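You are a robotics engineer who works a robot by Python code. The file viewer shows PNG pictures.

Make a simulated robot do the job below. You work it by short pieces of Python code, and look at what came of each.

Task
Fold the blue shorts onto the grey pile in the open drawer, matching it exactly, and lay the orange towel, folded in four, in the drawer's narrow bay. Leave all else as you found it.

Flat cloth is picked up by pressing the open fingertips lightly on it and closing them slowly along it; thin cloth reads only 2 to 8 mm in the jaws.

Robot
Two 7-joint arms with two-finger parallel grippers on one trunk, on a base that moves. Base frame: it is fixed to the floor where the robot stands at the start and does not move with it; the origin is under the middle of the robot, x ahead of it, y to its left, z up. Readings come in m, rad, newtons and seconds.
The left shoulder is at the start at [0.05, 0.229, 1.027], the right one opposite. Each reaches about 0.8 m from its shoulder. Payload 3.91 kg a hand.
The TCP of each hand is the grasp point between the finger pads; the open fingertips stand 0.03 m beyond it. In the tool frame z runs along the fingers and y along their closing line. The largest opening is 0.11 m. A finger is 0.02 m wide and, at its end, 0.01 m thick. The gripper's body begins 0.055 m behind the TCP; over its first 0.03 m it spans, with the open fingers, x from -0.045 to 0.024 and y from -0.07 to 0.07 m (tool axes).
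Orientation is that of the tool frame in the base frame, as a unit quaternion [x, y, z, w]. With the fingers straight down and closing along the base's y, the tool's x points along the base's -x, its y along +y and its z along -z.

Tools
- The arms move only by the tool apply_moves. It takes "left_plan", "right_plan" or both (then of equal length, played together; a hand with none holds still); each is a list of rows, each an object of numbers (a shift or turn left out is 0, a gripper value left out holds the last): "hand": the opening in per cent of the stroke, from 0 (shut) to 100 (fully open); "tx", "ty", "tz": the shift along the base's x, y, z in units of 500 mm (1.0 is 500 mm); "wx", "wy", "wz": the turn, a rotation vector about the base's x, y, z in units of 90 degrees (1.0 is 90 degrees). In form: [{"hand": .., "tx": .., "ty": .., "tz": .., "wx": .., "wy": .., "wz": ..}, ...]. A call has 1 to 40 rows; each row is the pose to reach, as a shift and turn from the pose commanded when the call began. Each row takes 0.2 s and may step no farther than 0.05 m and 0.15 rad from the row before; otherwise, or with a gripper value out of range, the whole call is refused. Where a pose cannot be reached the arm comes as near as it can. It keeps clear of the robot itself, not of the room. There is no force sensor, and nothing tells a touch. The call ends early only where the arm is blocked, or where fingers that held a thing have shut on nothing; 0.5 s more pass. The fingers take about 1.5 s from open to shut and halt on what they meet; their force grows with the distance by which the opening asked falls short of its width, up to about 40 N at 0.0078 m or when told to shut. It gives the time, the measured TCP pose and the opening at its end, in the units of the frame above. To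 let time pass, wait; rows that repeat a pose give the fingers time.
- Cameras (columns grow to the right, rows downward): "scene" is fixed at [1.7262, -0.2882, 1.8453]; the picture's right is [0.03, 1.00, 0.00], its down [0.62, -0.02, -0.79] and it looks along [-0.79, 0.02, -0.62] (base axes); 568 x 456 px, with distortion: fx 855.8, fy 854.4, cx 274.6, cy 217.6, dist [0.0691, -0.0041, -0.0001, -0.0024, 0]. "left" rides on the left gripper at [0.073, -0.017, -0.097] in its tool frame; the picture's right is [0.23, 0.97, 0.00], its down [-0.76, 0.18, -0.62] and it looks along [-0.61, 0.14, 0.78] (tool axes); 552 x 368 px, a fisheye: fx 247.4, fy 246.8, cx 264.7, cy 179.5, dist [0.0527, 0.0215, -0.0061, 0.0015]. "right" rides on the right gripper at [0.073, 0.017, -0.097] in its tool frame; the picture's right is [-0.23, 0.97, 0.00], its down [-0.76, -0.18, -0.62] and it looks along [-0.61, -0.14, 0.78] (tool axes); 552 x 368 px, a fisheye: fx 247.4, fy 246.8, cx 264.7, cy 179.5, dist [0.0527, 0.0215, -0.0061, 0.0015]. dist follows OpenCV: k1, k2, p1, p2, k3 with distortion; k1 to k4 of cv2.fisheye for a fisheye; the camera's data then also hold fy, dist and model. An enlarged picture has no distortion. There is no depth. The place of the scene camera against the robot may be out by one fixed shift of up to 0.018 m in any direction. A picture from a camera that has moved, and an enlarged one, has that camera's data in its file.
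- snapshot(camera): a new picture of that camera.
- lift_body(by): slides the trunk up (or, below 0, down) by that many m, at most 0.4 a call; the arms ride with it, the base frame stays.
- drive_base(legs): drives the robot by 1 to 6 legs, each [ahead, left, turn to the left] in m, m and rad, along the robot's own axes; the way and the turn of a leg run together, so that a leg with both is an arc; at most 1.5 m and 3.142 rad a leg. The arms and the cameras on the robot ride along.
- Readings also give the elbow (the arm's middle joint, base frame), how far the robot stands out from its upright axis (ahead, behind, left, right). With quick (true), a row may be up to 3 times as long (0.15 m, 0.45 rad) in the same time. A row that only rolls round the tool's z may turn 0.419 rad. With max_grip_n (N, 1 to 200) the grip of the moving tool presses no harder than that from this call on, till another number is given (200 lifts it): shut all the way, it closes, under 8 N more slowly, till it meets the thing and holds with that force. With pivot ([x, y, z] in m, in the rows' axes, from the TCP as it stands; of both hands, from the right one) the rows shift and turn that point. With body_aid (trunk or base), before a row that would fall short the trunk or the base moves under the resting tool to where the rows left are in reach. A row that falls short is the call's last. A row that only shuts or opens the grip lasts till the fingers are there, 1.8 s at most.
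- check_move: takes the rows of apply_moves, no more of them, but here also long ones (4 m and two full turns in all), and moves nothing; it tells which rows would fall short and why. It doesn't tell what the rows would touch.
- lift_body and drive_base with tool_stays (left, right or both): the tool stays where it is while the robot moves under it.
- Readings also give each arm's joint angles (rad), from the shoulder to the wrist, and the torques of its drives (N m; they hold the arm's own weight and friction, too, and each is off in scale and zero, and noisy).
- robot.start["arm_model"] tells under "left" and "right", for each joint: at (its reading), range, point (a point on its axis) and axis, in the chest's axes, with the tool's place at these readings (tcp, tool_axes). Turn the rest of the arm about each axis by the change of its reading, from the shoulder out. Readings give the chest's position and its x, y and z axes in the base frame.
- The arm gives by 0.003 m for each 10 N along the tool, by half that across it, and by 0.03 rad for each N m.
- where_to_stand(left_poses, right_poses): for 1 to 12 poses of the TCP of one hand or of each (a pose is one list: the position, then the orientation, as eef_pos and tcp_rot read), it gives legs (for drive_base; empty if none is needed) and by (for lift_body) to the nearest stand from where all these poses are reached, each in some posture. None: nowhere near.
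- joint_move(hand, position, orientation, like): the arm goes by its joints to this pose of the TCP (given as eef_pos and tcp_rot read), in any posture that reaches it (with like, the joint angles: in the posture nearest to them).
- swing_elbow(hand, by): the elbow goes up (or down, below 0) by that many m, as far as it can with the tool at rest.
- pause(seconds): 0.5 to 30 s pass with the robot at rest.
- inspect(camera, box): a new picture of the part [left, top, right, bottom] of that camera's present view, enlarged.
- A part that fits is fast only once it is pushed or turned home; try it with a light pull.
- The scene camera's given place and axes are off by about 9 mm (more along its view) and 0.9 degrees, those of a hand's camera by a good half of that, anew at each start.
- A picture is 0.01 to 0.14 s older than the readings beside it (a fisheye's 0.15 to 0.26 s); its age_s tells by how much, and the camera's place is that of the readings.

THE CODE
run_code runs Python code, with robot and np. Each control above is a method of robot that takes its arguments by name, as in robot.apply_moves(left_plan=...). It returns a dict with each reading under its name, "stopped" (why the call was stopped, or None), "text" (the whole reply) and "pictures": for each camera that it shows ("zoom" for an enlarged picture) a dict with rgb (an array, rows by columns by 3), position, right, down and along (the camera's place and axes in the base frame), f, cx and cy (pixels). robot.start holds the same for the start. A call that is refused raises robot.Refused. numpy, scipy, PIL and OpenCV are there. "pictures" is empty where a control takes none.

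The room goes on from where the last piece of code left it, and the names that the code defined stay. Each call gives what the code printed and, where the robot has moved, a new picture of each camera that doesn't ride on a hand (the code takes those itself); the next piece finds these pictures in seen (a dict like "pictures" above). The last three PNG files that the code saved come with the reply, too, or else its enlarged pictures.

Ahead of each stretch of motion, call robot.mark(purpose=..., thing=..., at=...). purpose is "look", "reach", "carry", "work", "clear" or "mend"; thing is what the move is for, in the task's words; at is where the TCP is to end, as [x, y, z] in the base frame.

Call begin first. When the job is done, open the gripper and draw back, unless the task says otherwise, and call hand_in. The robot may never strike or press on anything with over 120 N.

Request:
begin()

```text
The code runs in /workdir/runs/start0.
clock: 0.0
left_eef_pos: [0.4448, -0.0614, 1.0238]
left_tcp_rot: [0.003, 1.0, 0.003, 0.0]
left_finger_gap: 0.11
left_joint angles: [2.037, 0.003, -1.604, 1.208, -1.126, 1.71, -1.923]
left_joint torques: [14.16, 1.9, 5.75, -3.63, 0.09, 0.08, 0.05]
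left_elbow: [0.327, 0.2099, 1.165]
right_eef_pos: [0.3332, -0.459, 1.0389]
right_tcp_rot: [0.0, 1.0, -0.002, -0.004]
right_finger_gap: 0.11
right_joint angles: [0.19, 2.084, 0.042, 1.768, 2.117, -1.705, 0.194]
right_joint torques: [6.72, 9.13, 7.88, -2.76, -0.02, 0.02, 0.0]
right_elbow: [0.0409, -0.4991, 1.1811]
trunk travel left (down, up): [-0.247, 0.256]
robot x, y, heading: [-0.0012, 0.0009, -0.0]
stands out: [0.49, 0.3, 0.3, 0.56]
chest position: [0.0002, -0.0001, 1.0269]
chest axes: [[1.0, 0.0, 0.0], [0.0, 1.0, 0.0], [0.0, 0.0, 1.0]]
at 0 s; pictures: scene
```

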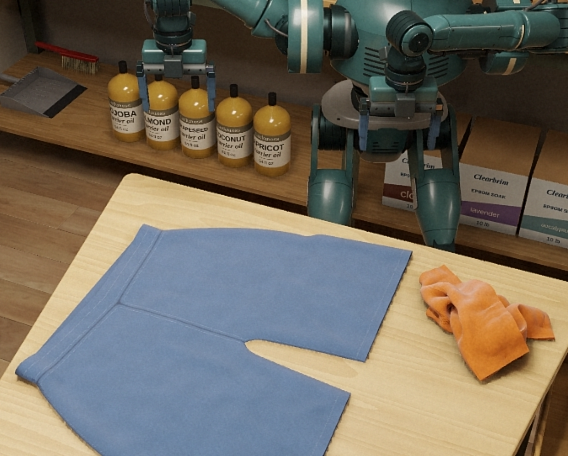

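```python
print(robot.start.keys())
print(robot.start['text'])
from PIL import Image
import cv2
def save(p,name):
    Image.fromarray(np.asarray(p['rgb']).astype(np.uint8)).save(name)
for c in ['left','right']:
    r=robot.snapshot(camera=c)
    p=r['pictures'][c]
    print({k:v for k,v in p.items() if k!='rgb'})
    save(p,c+'.png')
print({k:v for k,v in robot.start['pictures']['scene'].items() if k!='rgb'})
print(robot.start['arm_model'])
```

```text
dict_keys(['stopped', 'text', 'clock', 'left_eef_pos', 'left_tcp_rot', 'left_finger_gap', 'left_joint angles', 'left_joint torques', 'left_elbow', 'right_eef_pos', 'right_tcp_rot', 'right_finger_gap', 'right_joint angles', 'right_joint torques', 'right_elbow', 'trunk travel left (down, up)', 'robot x, y, heading', 'stands out', 'chest position', 'chest axes', 'pictures', 'arm_model'])
clock: 0.0
left_eef_pos: [0.4448, -0.0614, 1.0238]
left_tcp_rot: [0.003, 1.0, 0.003, 0.0]
left_finger_gap: 0.11
left_joint angles: [2.037, 0.003, -1.604, 1.208, -1.126, 1.71, -1.923]
left_joint torques: [14.16, 1.9, 5.75, -3.63, 0.09, 0.08, 0.05]
left_elbow: [0.327, 0.2099, 1.165]
right_eef_pos: [0.3332, -0.459, 1.0389]
right_tcp_rot: [0.0, 1.0, -0.002, -0.004]
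right_finger_gap: 0.11
right_joint angles: [0.19, 2.084, 0.042, 1.768, 2.117, -1.705, 0.194]
right_joint torques: [6.72, 9.13, 7.88, -2.76, -0.02, 0.02, 0.0]
right_elbow: [0.0409, -0.4991, 1.1811]
trunk travel left (down, up): [-0.247, 0.256]
robot x, y, heading: [-0.0012, 0.0009, -0.0]
stands out: [0.49, 0.3, 0.3, 0.56]
chest position: [0.0002, -0.0001, 1.0269]
chest axes: [[1.0, 0.0, 0.0], [0.0, 1.0, 0.0], [0.0, 0.0, 1.0]]
{'position': array([ 0.3717, -0.0784,  1.1214]), 'right': array([-0.2185,  0.9758,  0.007 ]), 'down': array([0.7644, 0.1668, 0.6228]), 'along': array([ 0.6065,  0.1415, -0.7824]), 'f': 247.4, 'cx': 264.7, 'cy': 179.5, 'fy': 246.8, 'dist': array([ 0.0527,  0.0215, -0.0061,  0.0015]), 'model': 'fisheye', 'age_s': 0.164}
{'position': array([ 0.262 , -0.4417,  1.1358]), 'right': array([ 0.2281,  0.9736, -0.0047]), 'down': array([ 0.7683, -0.177 ,  0.6152]), 'along': array([ 0.5981, -0.1439, -0.7883]), 'f': 247.4, 'cx': 264.7, 'cy': 179.5, 'fy': 246.8, 'dist': array([ 0.0527,  0.0215, -0.0061,  0.0015]), 'model': 'fisheye', 'age_s': 0.188}
{'position': array([ 1.7262, -0.2882,  1.8453]), 'right': array([0.0263, 0.9997, 0.    ]), 'down': array([ 0.617 , -0.0162, -0.7868]), 'along': array([-0.7865,  0.0207, -0.6172]), 'f': 855.8, 'cx': 274.6, 'cy': 217.6, 'fy': 854.4, 'dist': array([ 0.0691, -0.0041, -0.0001, -0.0024,  0.    ]), 'model': 'radial', 'age_s': 0.133}
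{'left': {'at': [2.0361, 0.00384, -1.60448, 1.20794, -1.12504, 1.70955, -1.92318], 'range': [[-1.15192, 2.96706], [-0.40143, 2.56563], [-2.56563, 2.56563], [0.03491, 2.51327], [-2.86234, 2.86234], [-2.00713, 2.00713], [-3.00197, 3.00197]], 'point': [[0.05, 0.1646, 0.0], [0.05, 0.229, 0.0], [0.1331, 0.2294, 0.0417], [0.3274, 0.2102, 0.1385], [0.3761, 0.1278, 0.1599], [0.4444, -0.0625, 0.187], [0.4444, -0.0622, 0.132]], 'axis': [[0.0, -1.0, 0.0], [-0.4488, 0.0, 0.8937], [-0.8936, -0.0039, -0.4488], [0.4484, 0.0337, -0.8932], [-0.3347, 0.9329, -0.1328], [0.9412, 0.338, 0.0025], [-0.0005, -0.0061, 1.0]], 'slides': [False, False, False, False, False, False, False], 'tcp': [0.4445, -0.0613, -0.003], 'tool_axes': [[-1.0, 0.0076, -0.0004], [0.0076, 1.0, 0.0061], [0.0005, 0.0061, -1.0]]}, 'right': {'at': [0.18954, 2.08427, 0.04189, 1.76784, 2.11761, -1.70554, 0.19286], 'range': [[-1.15192, 2.96706], [-0.40143, 2.56563], [-2.56563, 2.56563], [0.03491, 2.51327], [-2.86234, 2.86234], [-2.00713, 2.00713], [-3.00197, 3.00197]], 'point': [[0.05, -0.1646, 0.0], [0.05, -0.229, 0.0], [0.0414, -0.31, 0.0449], [0.0408, -0.4986, 0.154], [0.1363, -0.4973, 0.1764], [0.3349, -0.4584, 0.202], [0.3344, -0.4586, 0.147]], 'axis': [[0.0, -1.0, 0.0], [-0.9821, 0.0, -0.1884], [-0.0925, -0.8711, 0.4824], [-0.2051, 0.4907, 0.8468], [0.9736, 0.1906, 0.1253], [0.192, -0.9814, 0.0012], [-0.0086, -0.0029, -1.0]], 'slides': [False, False, False, False, False, False, False], 'tcp': [0.3332, -0.459, 0.012], 'tool_axes': [[-1.0, -0.0003, 0.0086], [-0.0003, 1.0, -0.0029], [-0.0086, -0.0029, -1.0]]}}
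at 0 s; pictures: left.png, right.png
```

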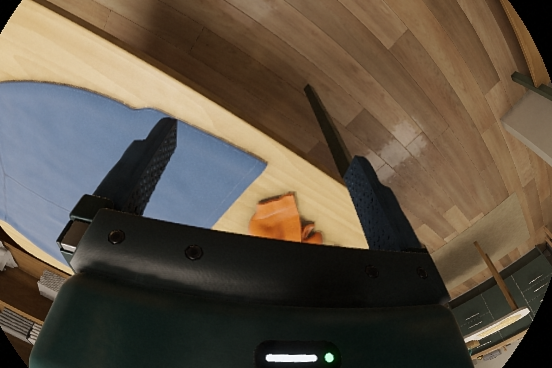

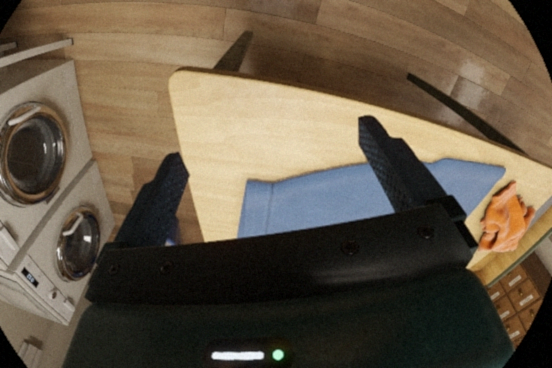

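```python
r=robot.inspect(camera='scene',box=[420,250,568,456]); save(r['pictures']['zoom'],'z1.png'); print({k:v for k,v in r['pictures']['zoom'].items() if k!='rgb'}, r['pictures']['zoom']['rgb'].shape)
for c in ['left','right']:
    r=robot.snapshot(camera=c)
    p=r['pictures'][c]
    im=Image.fromarray(p['rgb']).rotate(180).resize((1380,920),Image.LANCZOS); im.save(c+'.png')
```

```text
{'position': array([ 1.7262, -0.2882,  1.8453]), 'right': array([0.0263, 0.9997, 0.    ]), 'down': array([ 0.617 , -0.0162, -0.7868]), 'along': array([-0.7865,  0.0207, -0.6172]), 'f': 1891.1, 'cx': -92.6, 'cy': -71.3, 'age_s': 0.133} (453, 568, 3)
at 0 s; pictures: z1.png, left.png, right.png
```

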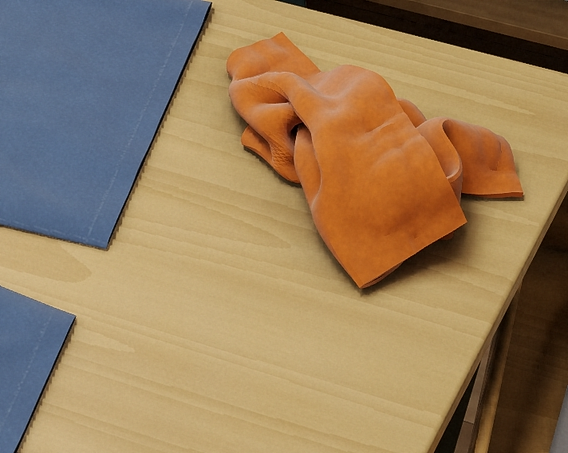

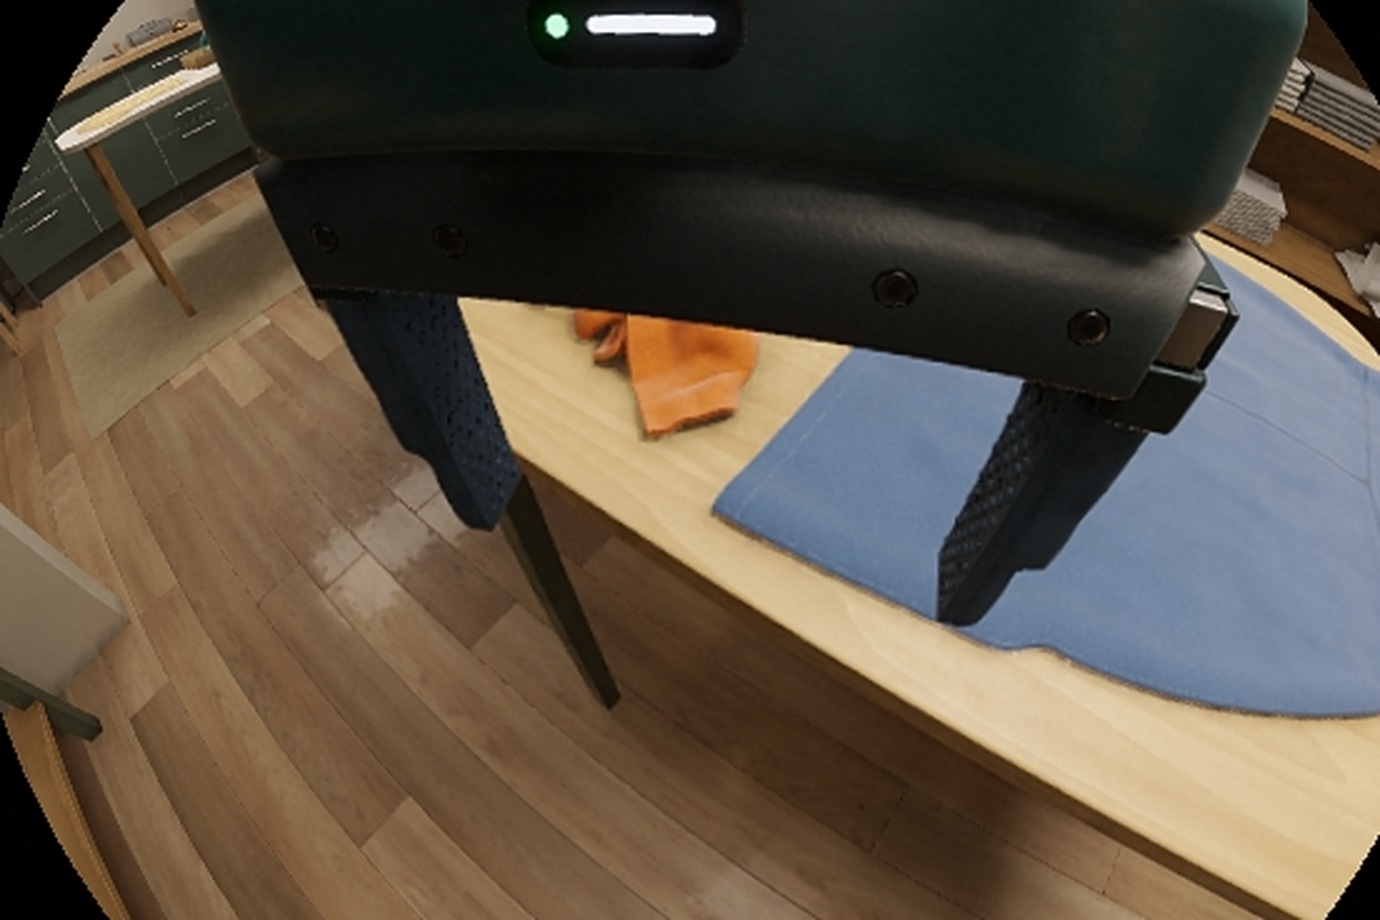

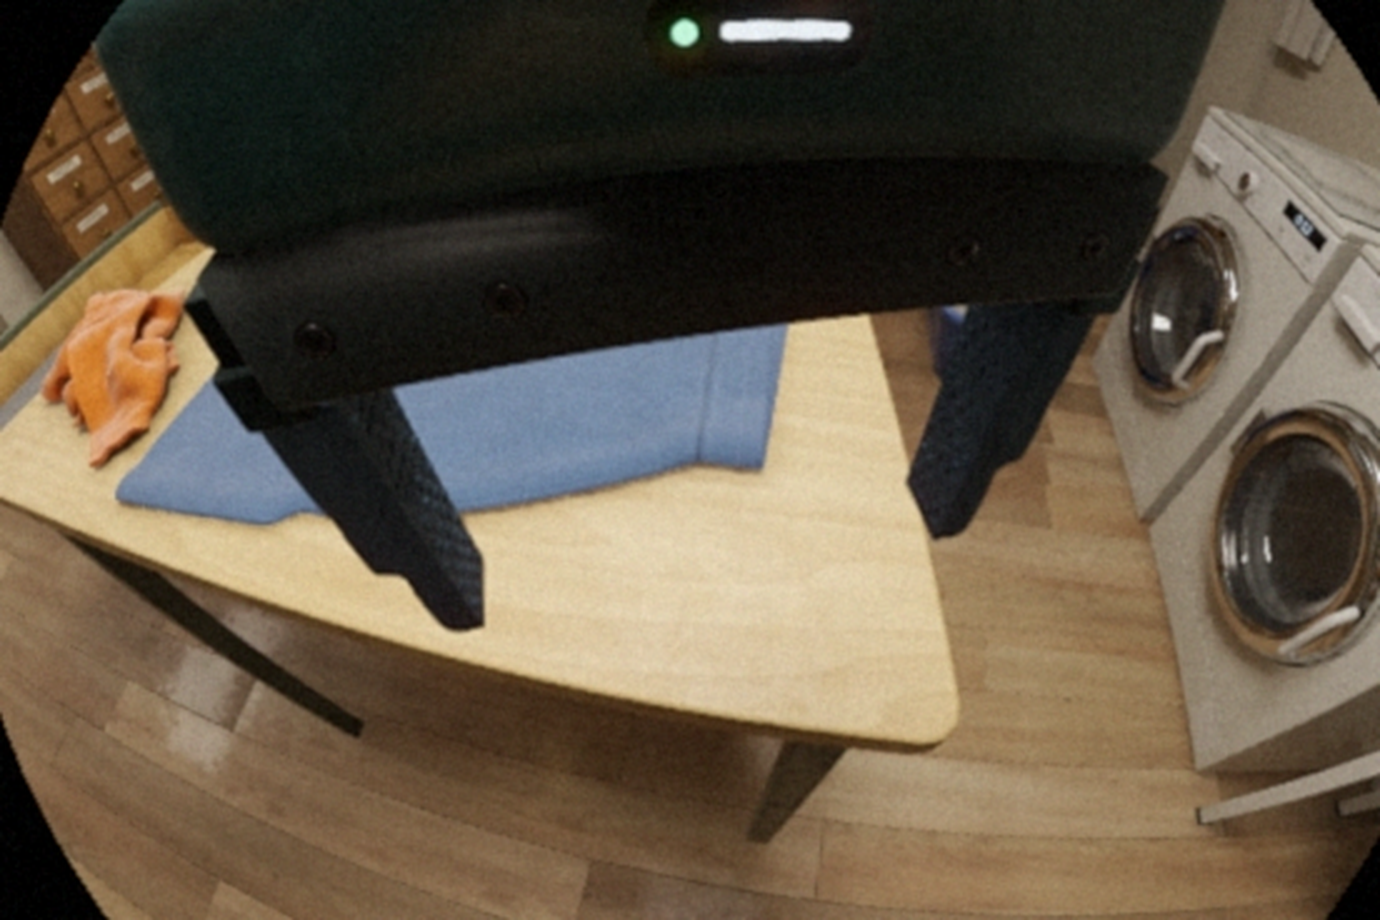

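```python
from scipy.spatial.transform import Rotation as R
def ray(p,u,v):
    f=p['f']; fy=p.get('fy',f); m=p.get('model')
    K=np.array([[f,0,p['cx']],[0,fy,p['cy']],[0,0,1.]])
    if m=='fisheye':
        xd=(u-p['cx'])/f; yd=(v-p['cy'])/fy; rd=np.hypot(xd,yd); k=p['dist']; th=rd
        for _ in range(30):
            g=th*(1+k[0]*th**2+k[1]*th**4+k[2]*th**6+k[3]*th**8)-rd
            th-=g/(1+3*k[0]*th**2+5*k[1]*th**4+7*k[2]*th**6+9*k[3]*th**8)
        d=np.array([np.sin(th)*xd/max(rd,1e-9),np.sin(th)*yd/max(rd,1e-9),np.cos(th)])
    elif m=='radial':
        x=cv2.undistortPoints(np.array([[[u,v]]],float),K,np.array(p['dist'],float))[0,0]; d=np.array([x[0],x[1],1])
    else: d=np.array([(u-p['cx'])/f,(v-p['cy'])/fy,1])
    w=d[0]*np.array(p['right'])+d[1]*np.array(p['down'])+d[2]*np.array(p['along'])
    return np.array(p['position']),w/np.linalg.norm(w)
def onz(p,u,v,z):
    o,d=ray(p,u,v); return o+d*(z-o[2])/d[2]
def proj(p,X):
    X=np.atleast_2d(np.array(X,float))-np.array(p['position'])
    c=np.stack([X@np.array(p['right']),X@np.array(p['down']),X@np.array(p['along'])],1)
    f=p['f']; fy=p.get('fy',f); m=p.get('model')
    if m=='fisheye':
        r=np.hypot(c[:,0],c[:,1]); th=np.arctan2(r,c[:,2]); k=p['dist']
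        rd=th*(1+k[0]*th**2+k[1]*th**4+k[2]*th**6+k[3]*th**8)
        x=c[:,0]/np.maximum(r,1e-9)*rd; y=c[:,1]/np.maximum(r,1e-9)*rd
    else:
        x=c[:,0]/c[:,2]; y=c[:,1]/c[:,2]
        if m=='radial':
            k1,k2,p1,p2,k3=p['dist']; r2=x*x+y*y; s=1+k1*r2+k2*r2**2+k3*r2**3
            x,y=x*s+2*p1*x*y+p2*(r2+2*x*x), y*s+p1*(r2+2*y*y)+2*p2*x*y
    return np.stack([x*f+p['cx'],y*fy+p['cy']],1)
def tri(*obs):
    A=np.zeros((3,3)); b=np.zeros(3); rs=[]
    for p,u,v in obs:
        o,d=ray(p,u,v); M=np.eye(3)-np.outer(d,d); A+=M; b+=M@o; rs.append((o,M))
    X=np.linalg.solve(A,b)
    return X.round(4),[round(float(np.linalg.norm(M@(X-o))),4) for o,M in rs]
def snap(c): return robot.snapshot(camera=c)['pictures'][c]
def zoom(c,box): return robot.inspect(camera=c,box=box)['pictures']['zoom']
S0=snap('scene'); L0=snap('left'); R0=snap('right')
def un(u,v): return (551-((u+0.5)/2.5-0.5),367-((v+0.5)/2.5-0.5))
print('hem corner',tri((S0,412,251),(L0,*un(712,512)),(R0,*un(117,496))))
print('hem corner LR',tri((L0,*un(712,512)),(R0,*un(117,496))))
print('waist corner',tri((S0,143,224),(R0,*un(762,468))))
print('table corner',tri((S0,127,174),(R0,*un(950,732))))
Image.fromarray(S0['rgb']).resize((1420,1140),Image.LANCZOS).save('s.png')
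z=zoom('right',[440,170,552,300]); Image.fromarray(z['rgb']).rotate(180).resize((1104,736)).save('z1.png')
z=zoom('scene',[490,380,568,456]); save(z,'z2.png')
```

```text
hem corner (array([ 0.5631, -0.0247,  0.8416]), [0.0161, 0.0077, 0.0101])
hem corner LR (array([ 0.5661, -0.0314,  0.8358]), [0.0028, 0.0028])
waist corner (array([ 0.4706, -0.5095,  0.8525]), [0.0096, 0.0096])
table corner (array([ 0.301 , -0.5565,  0.849 ]), [0.0087, 0.0087])
at 0 s; pictures: s.png, z1.png, z2.png
```

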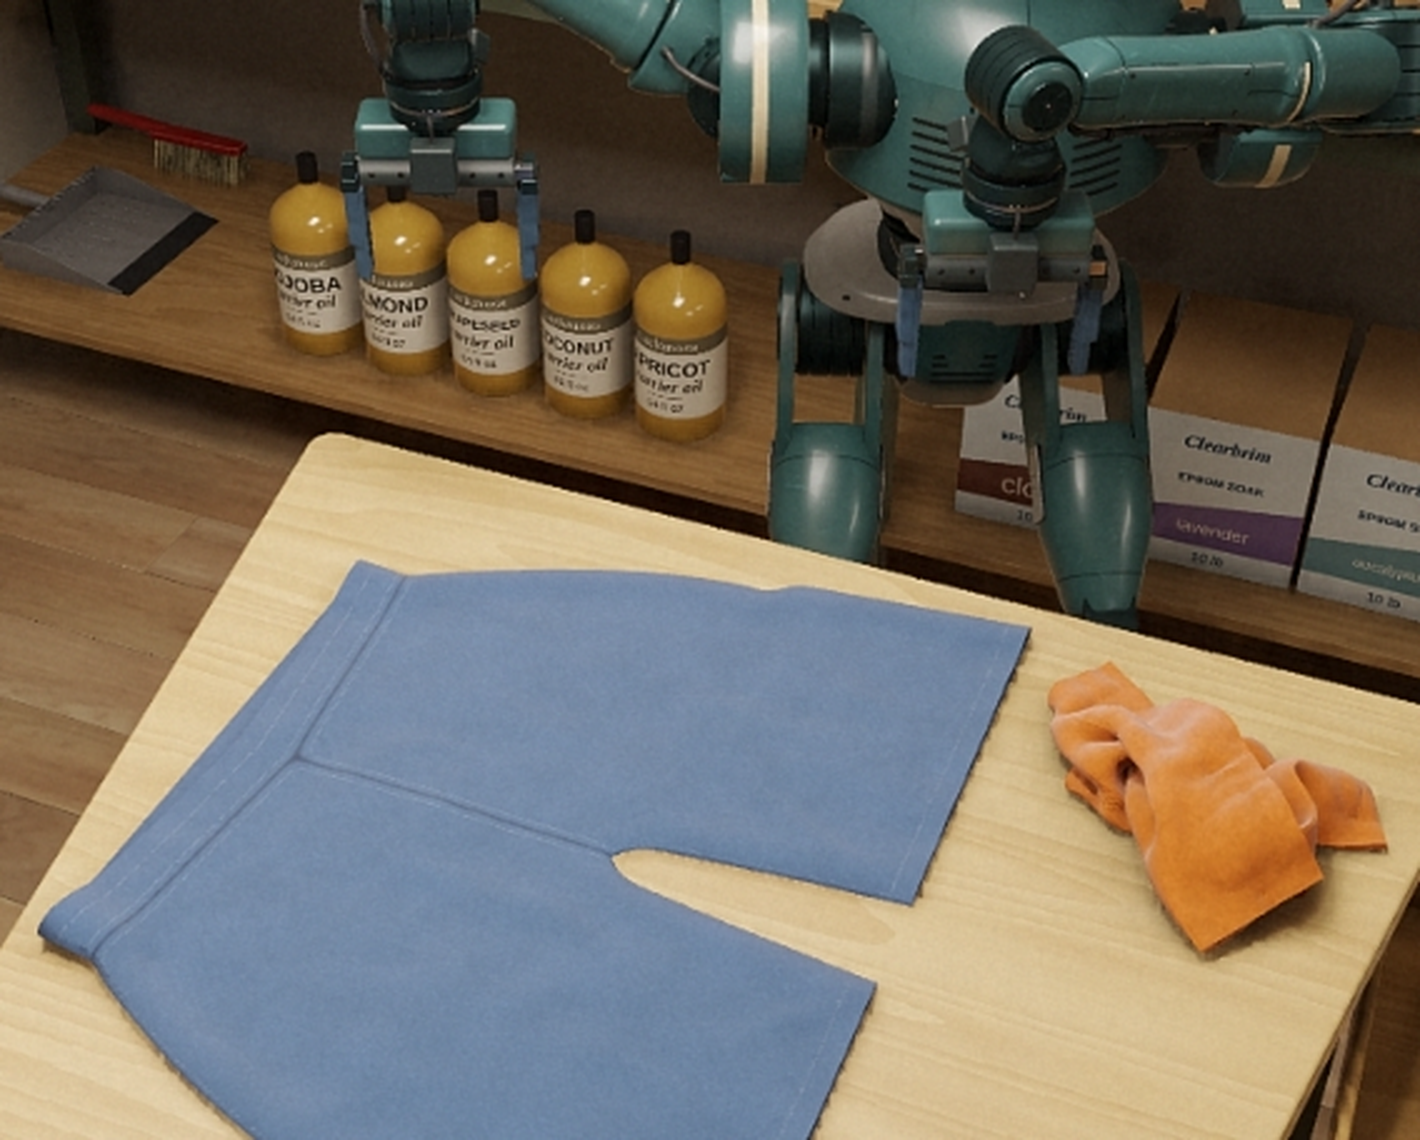

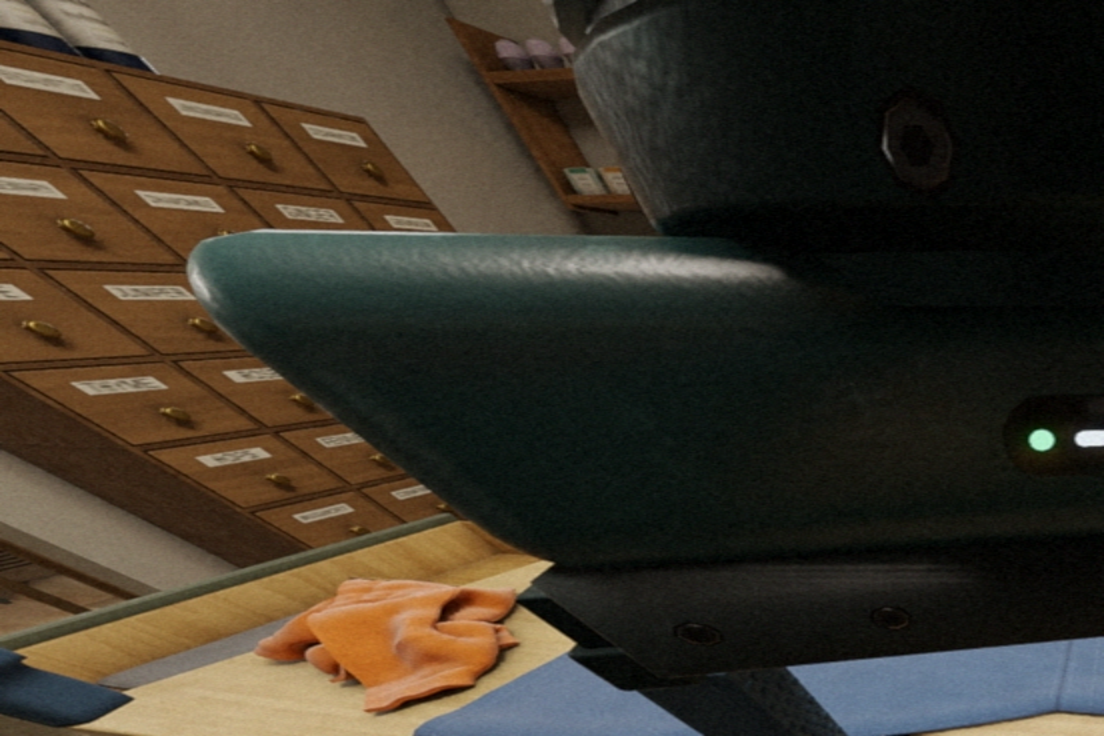

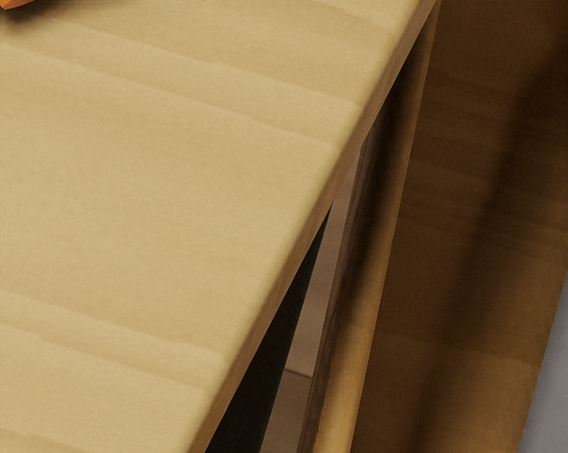

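```python
def ortho(p,z,x0,x1,y0,y1,res=0.001,grid=0.05,rot=0,org=(0,0)):
    # picture: up = +x, left = +y (in frame turned by rot about org)
    xs=np.arange(x1,x0,-res); ys=np.arange(y1,y0,-res)
    X,Y=np.meshgrid(xs,ys,indexing='ij')
    c,s=np.cos(rot),np.sin(rot)
    P=np.stack([org[0]+c*X.ravel()-s*Y.ravel(),org[1]+s*X.ravel()+c*Y.ravel(),np.full(X.size,z)],1)
    uv=proj(p,P).astype(np.float32)
    beh=((P-np.array(p['position']))@np.array(p['along']))<(0.01 if p.get('model')!='fisheye' else -0.05)
    uv[beh]=-100
    im=cv2.remap(np.ascontiguousarray(p['rgb']),uv[:,0].reshape(X.shape),uv[:,1].reshape(X.shape),cv2.INTER_CUBIC)
    if grid:
        ov=im.copy()
        for gx in np.arange(np.ceil(x0/grid)*grid,x1,grid):
            r_=int(round((x1-gx)/res)); cv2.line(ov,(0,r_),(im.shape[1],r_),(255,255,255),1)
        for gy in np.arange(np.ceil(y0/grid)*grid,y1,grid):
            c_=int(round((y1-gy)/res)); cv2.line(ov,(c_,0),(c_,im.shape[0]),(255,255,255),1)
        im=cv2.addWeighted(ov,0.3,im,0.7,0)
        for gx in np.arange(np.ceil(x0/grid)*grid,x1,grid):
            r_=int(round((x1-gx)/res)); cv2.putText(im,'%.2f'%gx,(2,r_+4),0,0.4,(255,0,0),1)
        for gy in np.arange(np.ceil(y0/grid)*grid,y1,grid):
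            c_=int(round((y1-gy)/res)); cv2.putText(im,'%.2f'%gy,(c_-16,12),0,0.4,(255,0,0),1)
    return im
def sv(im,n): Image.fromarray(im).save(n)
sv(ortho(S0,0.84,0.2,1.2,-0.85,0.5),'o1.png')
sv(ortho(R0,0.84,0.2,1.2,-0.85,0.5),'o2.png')
sv(ortho(L0,0.84,0.2,1.2,-0.85,0.5),'o3.png')
```

```text
at 0 s; pictures: o1.png, o2.png, o3.png
```

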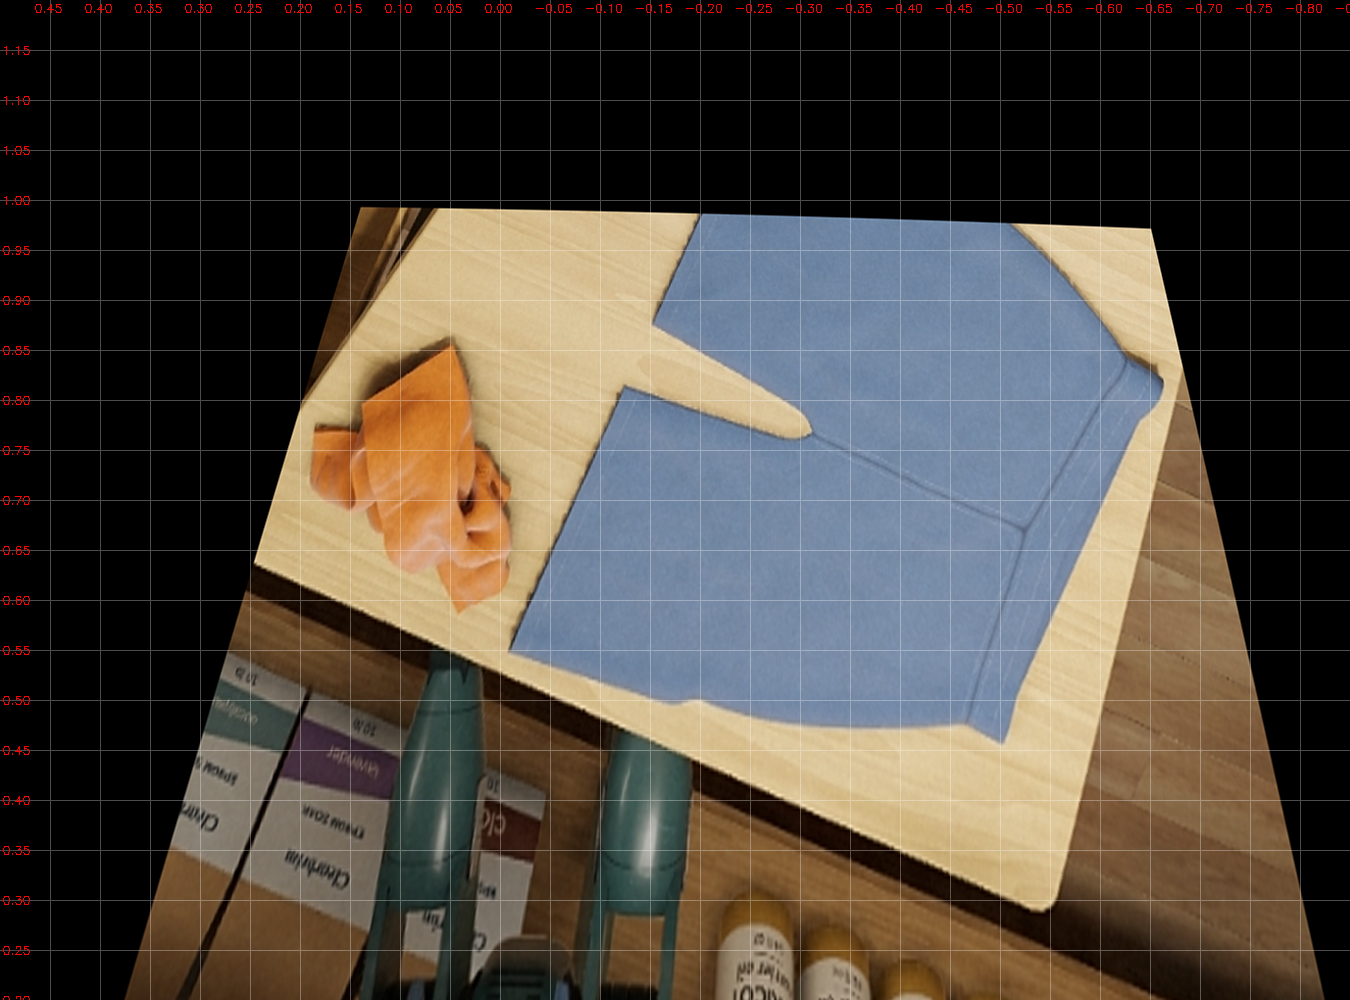

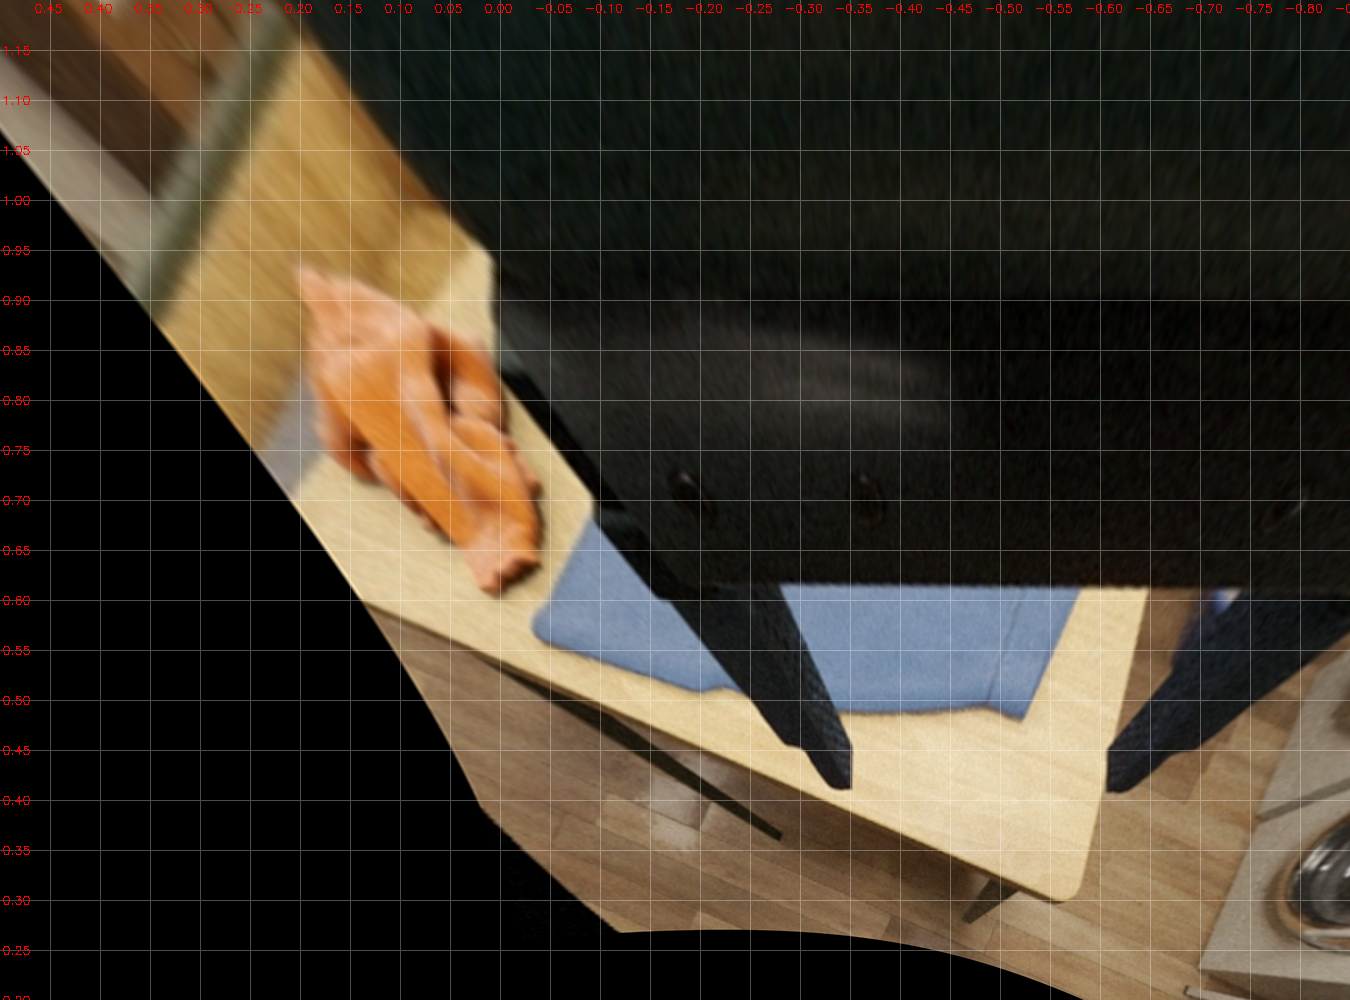

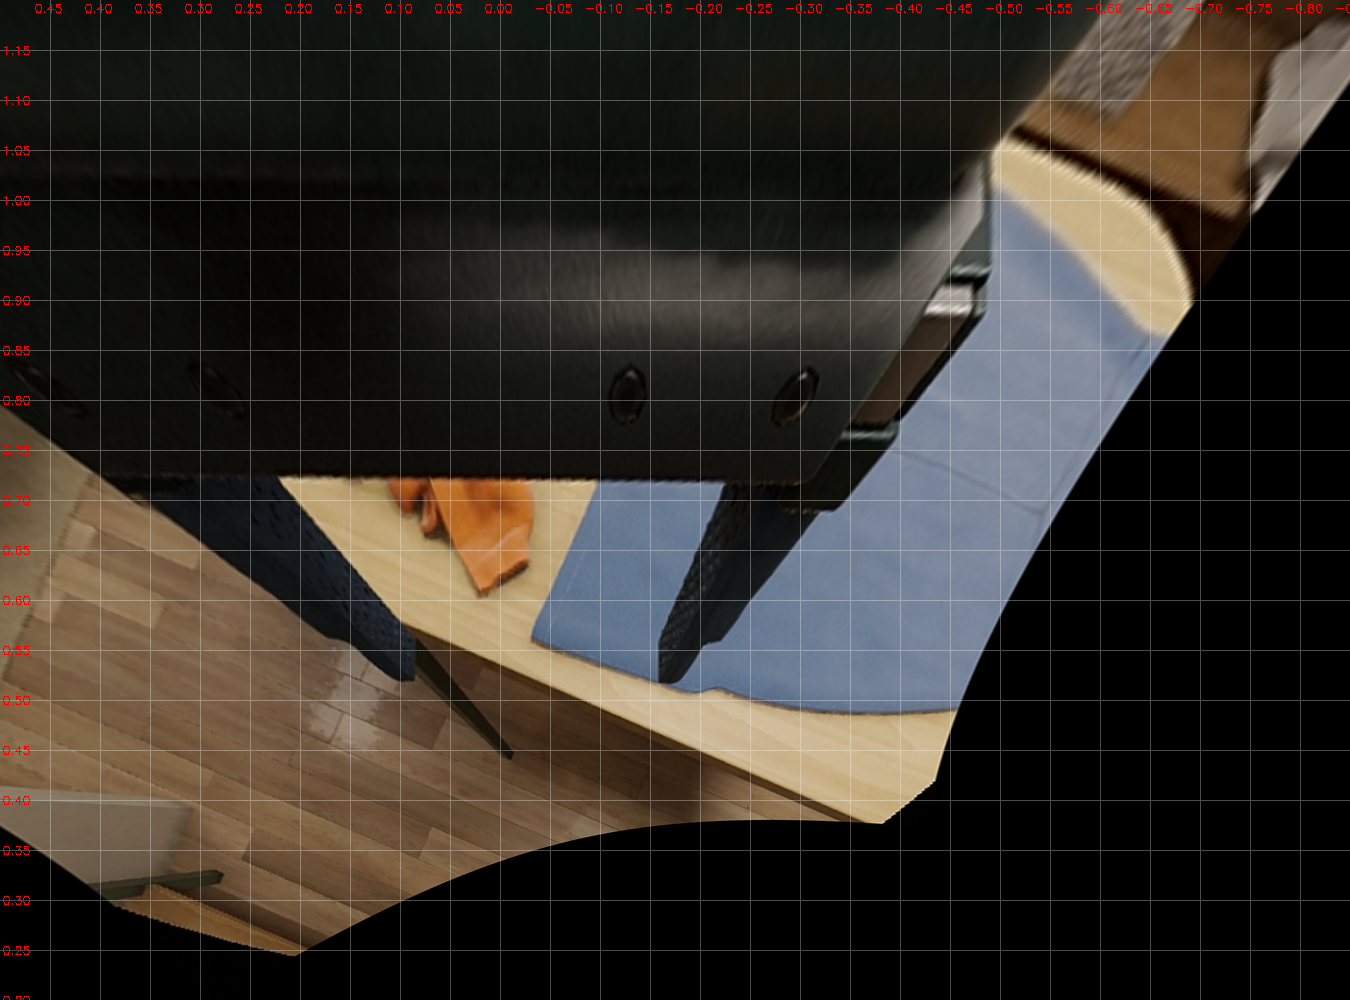

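```python
ST=dict(robot.start)
CMD={}
def upd(r):
    for k,v in r.items():
        if k not in('pictures','text'): ST[k]=v
def sync(h=None):
    for k in ([h] if h else ['left','right']):
        CMD[k]=(np.array(ST[k+'_eef_pos'],float),R.from_quat(ST[k+'_tcp_rot']))
sync()
GR={'left':100.,'right':100.}
R0_=R.from_quat([0,1,0,0])
def ori(yaw=0,pitch=0,roll=0):
    # yaw about z (deg); pitch>0: fingers point forward (along heading); roll>0: fingers point to the left
    return R.from_euler('z',yaw,degrees=True)*R.from_euler('x',roll,degrees=True)*R.from_euler('y',-pitch,degrees=True)*R0_
def row(h,p,q,g=None):
    p0,q0=CMD[h]; d=(np.array(p)-p0)/0.5; w=(q*q0.inv()).as_rotvec()/(np.pi/2)
    r=dict(tx=float(d[0]),ty=float(d[1]),tz=float(d[2]),wx=float(w[0]),wy=float(w[1]),wz=float(w[2]))
    if g is not None: r['hand']=float(np.clip(g,0,100))
    return r
def status():
    for h in ['left','right']:
        print(h,np.round(ST[h+'_eef_pos'],4),'cmd',CMD[h][0].round(4),'rot err %.3f'%((R.from_quat(ST[h+'_tcp_rot'])*CMD[h][1].inv()).magnitude()),'gap',ST[h+'_finger_gap'],'q',ST[h+'_joint angles'],'elbow',ST[h+'_elbow'])
    print('base',ST['robot x, y, heading'],'chest',ST['chest position'],'out',ST['stands out'],'t',ST['clock'])
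def play(L=None,Rr=None,check=False,**kw):
    # L,Rr: lists of (p,q,g)
    a={}
    if L: a['left_plan']=[row('left',*x) for x in L]
    if Rr: a['right_plan']=[row('right',*x) for x in Rr]
    if check:
        r=robot.check_move(**a); print(r['text']); return r
    r=robot.apply_moves(**a,**kw); upd(r)
    if r['stopped']:
        print('STOPPED',r['stopped']); print(r['text']); sync()
    else:
        for h,P in(('left',L),('right',Rr)):
            if P:
                CMD[h]=(np.array(P[-1][0],float),P[-1][1])
                for x in P:
                    if x[2] is not None: GR[h]=x[2]
    return r
def ease(n):
    t=np.arange(1,n+1)/n; return 0.5*(3*t**2-2*t**3)+0.5*t
def seg(a,b,n,g0=None,g1=None,lin=False):
    (p0,q0),(p1,q1)=a[:2],b[:2]; w=(q1*q0.inv()).as_rotvec(); out=[]
    for s in (np.arange(1,n+1)/n if lin else ease(n)):
        out.append((np.array(p0)+(np.array(p1)-np.array(p0))*s,R.from_rotvec(w*s)*q0,None if g1 is None else (g1 if g0 is None else g0+(g1-g0)*s)))
    return out
def nrows(a,b,v=0.038,w=0.115):
    return int(max(1,np.ceil(np.linalg.norm(np.array(a[0])-np.array(b[0]))/v),np.ceil((b[1]*a[1].inv()).magnitude()/w)))
tgt=(np.array([0.55,0.22,1.22]),ori(0,20))
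print(ori(0,20).apply([0,0,1]))
P=seg(CMD['left'],tgt,nrows(CMD['left'],tgt))
play(L=P,check=True)
```

```text
[ 0.34202014  0.         -0.93969262]
every row is in reach
at 0 s; pictures: scene
```

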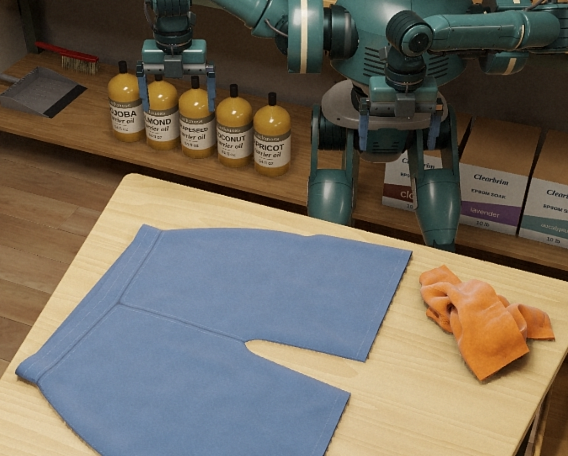

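```python
tgt=(np.array([0.60,0.27,1.19]),ori(-10,20))
P=seg(CMD['left'],tgt,nrows(CMD['left'],tgt))
r=play(L=P,check=True)
if 'every row' in r['text']:
    robot.mark(purpose='look',thing='grey pile in the open drawer',at=list(tgt[0]))
    play(L=P); status()
    L1=snap('left')
    def big(p,n,s=2.5):
        im=Image.fromarray(p['rgb']).rotate(180); im.resize((int(im.width*s),int(im.height*s)),Image.LANCZOS).save(n)
    big(L1,'l.png')
```

```text
left hand would fall short: row 11 (row 11: joint 7 at its end (1 is at the shoulder); short by 0.012 m and 0.017 rad; another posture of the arm reaches the last pose; with body_aid the robot looks for a place from which the rows are in reach)
at 0 s; pictures: scene
```

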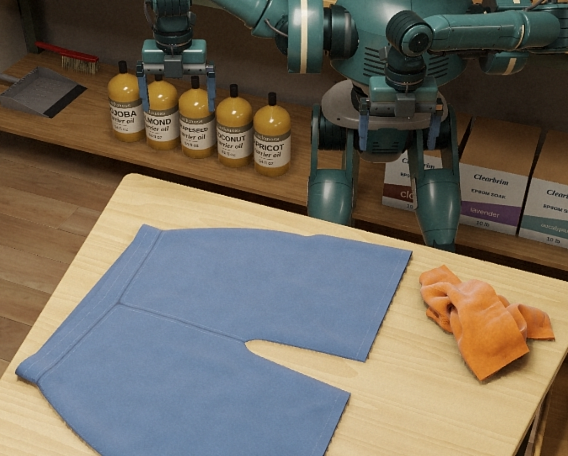

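```python
from scipy.optimize import least_squares
AM=robot.start['arm_model']
def fk(h,q,allp=False):
    m=AM[h]; Rm=np.eye(3); t=np.zeros(3); pts=[]
    for i in range(7):
        a=np.array(m['axis'][i]); a=a/np.linalg.norm(a); p=np.array(m['point'][i])
        pts.append(Rm@p+t)
        Ri=R.from_rotvec(a*(q[i]-m['at'][i])).as_matrix()
        t=Rm@(p-Ri@p)+t; Rm=Rm@Ri
    T=np.array(m['tool_axes']).T
    p=Rm@np.array(m['tcp'])+t
    return (p,R.from_matrix(Rm@T),pts) if allp else (p,R.from_matrix(Rm@T))
def chest():
    return np.array(ST['chest position']),R.from_matrix(np.array(ST['chest axes']).T)
def ik(h,p,q,q0,ch=None,w=0.01,margin=0.03):
    cp,cR=ch if ch is not None else chest()
    pl=cR.inv().apply(np.array(p)-cp); ql=cR.inv()*q
    rg=np.array(AM[h]['range']); q0=np.clip(np.array(q0,float),rg[:,0]+margin+1e-4,rg[:,1]-margin-1e-4)
    def f(x):
        a,b=fk(h,x); return np.concatenate([(a-pl),0.2*(b*ql.inv()).as_rotvec(),w*(x-q0)])
    s=least_squares(f,q0,bounds=(rg[:,0]+margin,rg[:,1]-margin),max_nfev=60)
    e=f(s.x); return s.x.round(3),round(float(np.linalg.norm(e[:3])),4),round(float(np.linalg.norm(e[3:6])/0.2),3)
for h in ['left','right']:
    p,q=fk(h,ST[h+'_joint angles']); print(p+chest()[0],q.as_quat())
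print(fk('left',[0,0,0,0,0,0,0],True)); print(fk('right',[0,0,0,0,0,0,0],True))
for q0 in [[2.037, 0.003, -1.604, 1.208, -1.126, 1.71, -1.923],[2.037, 0.003, -1.604, 1.208, 2.016, -1.71, 1.218],[0.19, 2.084, -0.042, 1.768, -2.117, -1.705, -0.194],[1.2, 1.0, -0.8, 1.2, -2.117, -1.705, -0.194]]:
    print(ik('left',*tgt,q0))
```

```text
[ 0.44454827 -0.06164218  1.02426423] [0.00415277 0.99998501 0.0034128  0.00104704]
[ 0.33352346 -0.45913159  1.0389738 ] [ 3.39563546e-04  9.99991701e-01 -1.58654710e-03 -3.73706775e-03]
(array([ 0.05005698,  0.22917272, -0.79998614]), Rotation.from_matrix(array([[-1.00000000e+00, -1.10849961e-05, -6.05202473e-06],
                            [-1.10849172e-05,  1.00000000e+00, -1.30446484e-05],
                            [ 6.05216933e-06, -1.30445813e-05, -1.00000000e+00]])), [array([0.05  , 0.1646, 0.    ]), array([0.05 , 0.229, 0.   ]), array([ 0.04998019,  0.22904297, -0.09297665]), array([ 0.07006774,  0.22903014, -0.30997403]), array([ 0.05005314,  0.22908619, -0.40598873]), array([ 0.05004524,  0.22906021, -0.60998233]), array([ 0.05002226,  0.22909748, -0.66498313])])
(array([ 0.04991565, -0.22896688, -0.800006  ]), Rotation.from_matrix(array([[-9.99999999e-01,  3.08614613e-05,  1.44958198e-05],
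                            [ 3.08635895e-05,  9.99999989e-01,  1.46836064e-04],
                            [-1.44912881e-05,  1.46836512e-04, -9.99999989e-01]])), [array([ 0.05  , -0.1646,  0.    ]), array([ 0.05 , -0.229,  0.   ]), array([ 0.05001229, -0.22903311, -0.09301058]), array([ 0.06999123, -0.2289828 , -0.30997595]), array([ 0.0499664 , -0.22899569, -0.40601087]), array([ 0.04998626, -0.22895198, -0.60999746]), array([ 0.04995276, -0.2289784 , -0.66500008])])
(array([ 2.174,  0.44 , -1.537,  0.725, -1.475,  1.799, -2.972]), 0.0068, 0.038)
(array([ 2.221,  0.386, -1.696,  0.613,  1.799, -1.778,  0.079]), 0.0014, 0.007)
(array([-0.361,  2.536,  0.147,  1.346, -2.832, -0.866, -0.691]), 0.0569, 0.762)
(array([ 2.069,  0.33 , -2.536,  0.065, -2.832, -1.825, -0.275]), 0.0156, 0.898)
at 0 s; pictures: none, as the robot has not moved
```

```python
tgt=(np.array([0.60,0.27,1.17]),ori(-10,22))
q,e1,e2=ik('left',*tgt,[1.9,0.5,-1.4,0.7,1.5,-1.6,0]); print(q,e1,e2)
robot.mark(purpose='look',thing='grey pile in the open drawer',at=list(tgt[0]))
r=robot.joint_move(hand='left',position=list(tgt[0]),orientation=list(tgt[1].as_quat()),like=list(q)); upd(r); print(r['text']); sync(); 
L1=snap('left')
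def big(p,n,s=2.5):
    im=Image.fromarray(p['rgb']).rotate(180); im.resize((int(im.width*s),int(im.height*s)),Image.LANCZOS).save(n)
big(L1,'l.png')
```

```text
[ 2.084  0.472 -1.376  0.786  1.538 -1.817  0.166] 0.0002 0.001
clock: 5.3
left_eef_pos: [0.5999, 0.2705, 1.1699]
left_tcp_rot: [0.086, 0.978, -0.019, 0.19]
left_finger_gap: 0.11
left_joint angles: [2.155, 0.48, -1.564, 0.782, 1.696, -1.752, 0.159]
left_joint torques: [14.32, -3.25, 4.23, -1.83, -0.09, 0.32, -0.09]
left_elbow: [0.287, 0.3539, 1.1839]
right_eef_pos: [0.3332, -0.459, 1.039]
right_tcp_rot: [0.0, 1.0, -0.002, -0.004]
right_finger_gap: 0.11
right_joint angles: [0.188, 2.084, 0.044, 1.766, 2.117, -1.707, 0.194]
right_joint torques: [6.07, 9.73, 7.84, -2.75, -0.05, 0.03, 0.0]
right_elbow: [0.0412, -0.4989, 1.18]
trunk travel left (down, up): [-0.247, 0.256]
robot x, y, heading: [-0.0012, 0.0009, -0.0]
stands out: [0.63, 0.3, 0.41, 0.56]
chest position: [0.0002, -0.0001, 1.0264]
chest axes: [[1.0, 0.0, 0.0], [0.0, 1.0, 0.0], [0.0, 0.0, 1.0]]
at 5 s; pictures: scene, l.png
```

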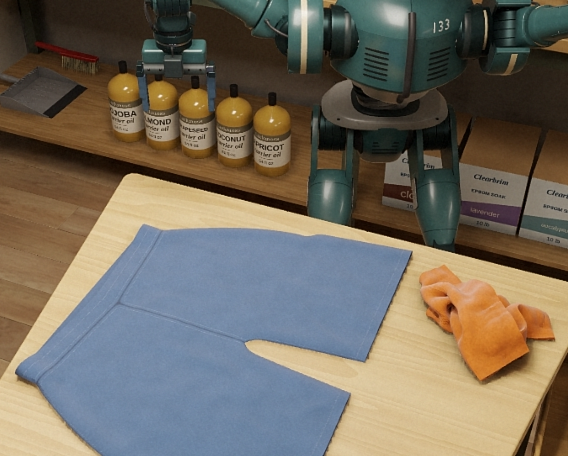

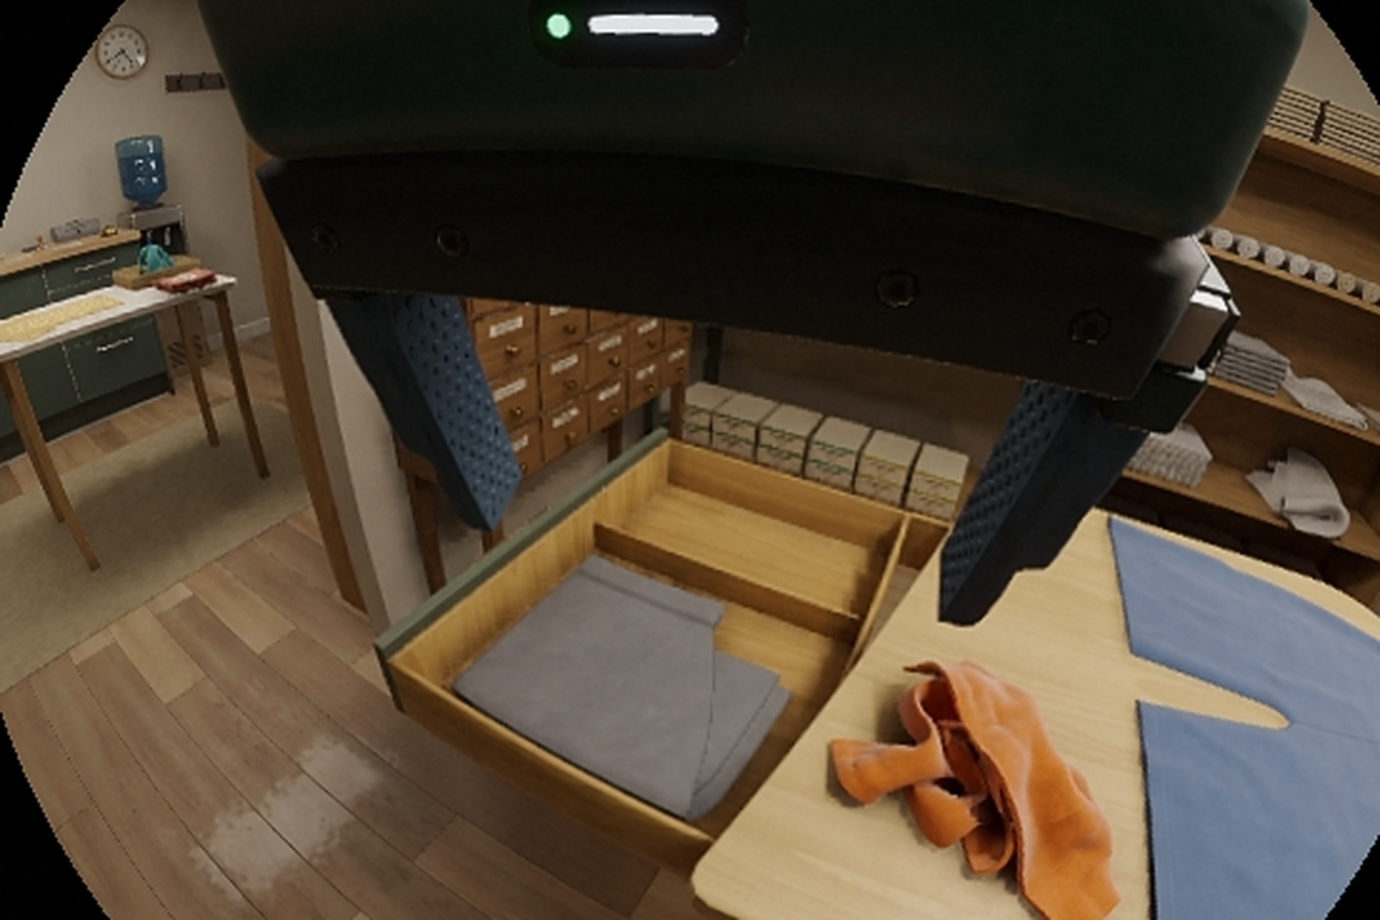

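```python
def box180(x0,y0,x1,y1,s=2.5):
    return [int(552-x1/s),int(368-y1/s),int(552-x0/s),int(368-y0/s)]
Z1=zoom('left',box180(420,540,830,840)); big(Z1,'z1.png',2.5)
Z2=zoom('left',box180(350,400,1000,880)); big(Z2,'z2.png',2.5)
Z3=zoom('left',box180(790,630,1200,920)); big(Z3,'z3.png',2)
```

```text
at 5 s; pictures: z1.png, z2.png, z3.png
```

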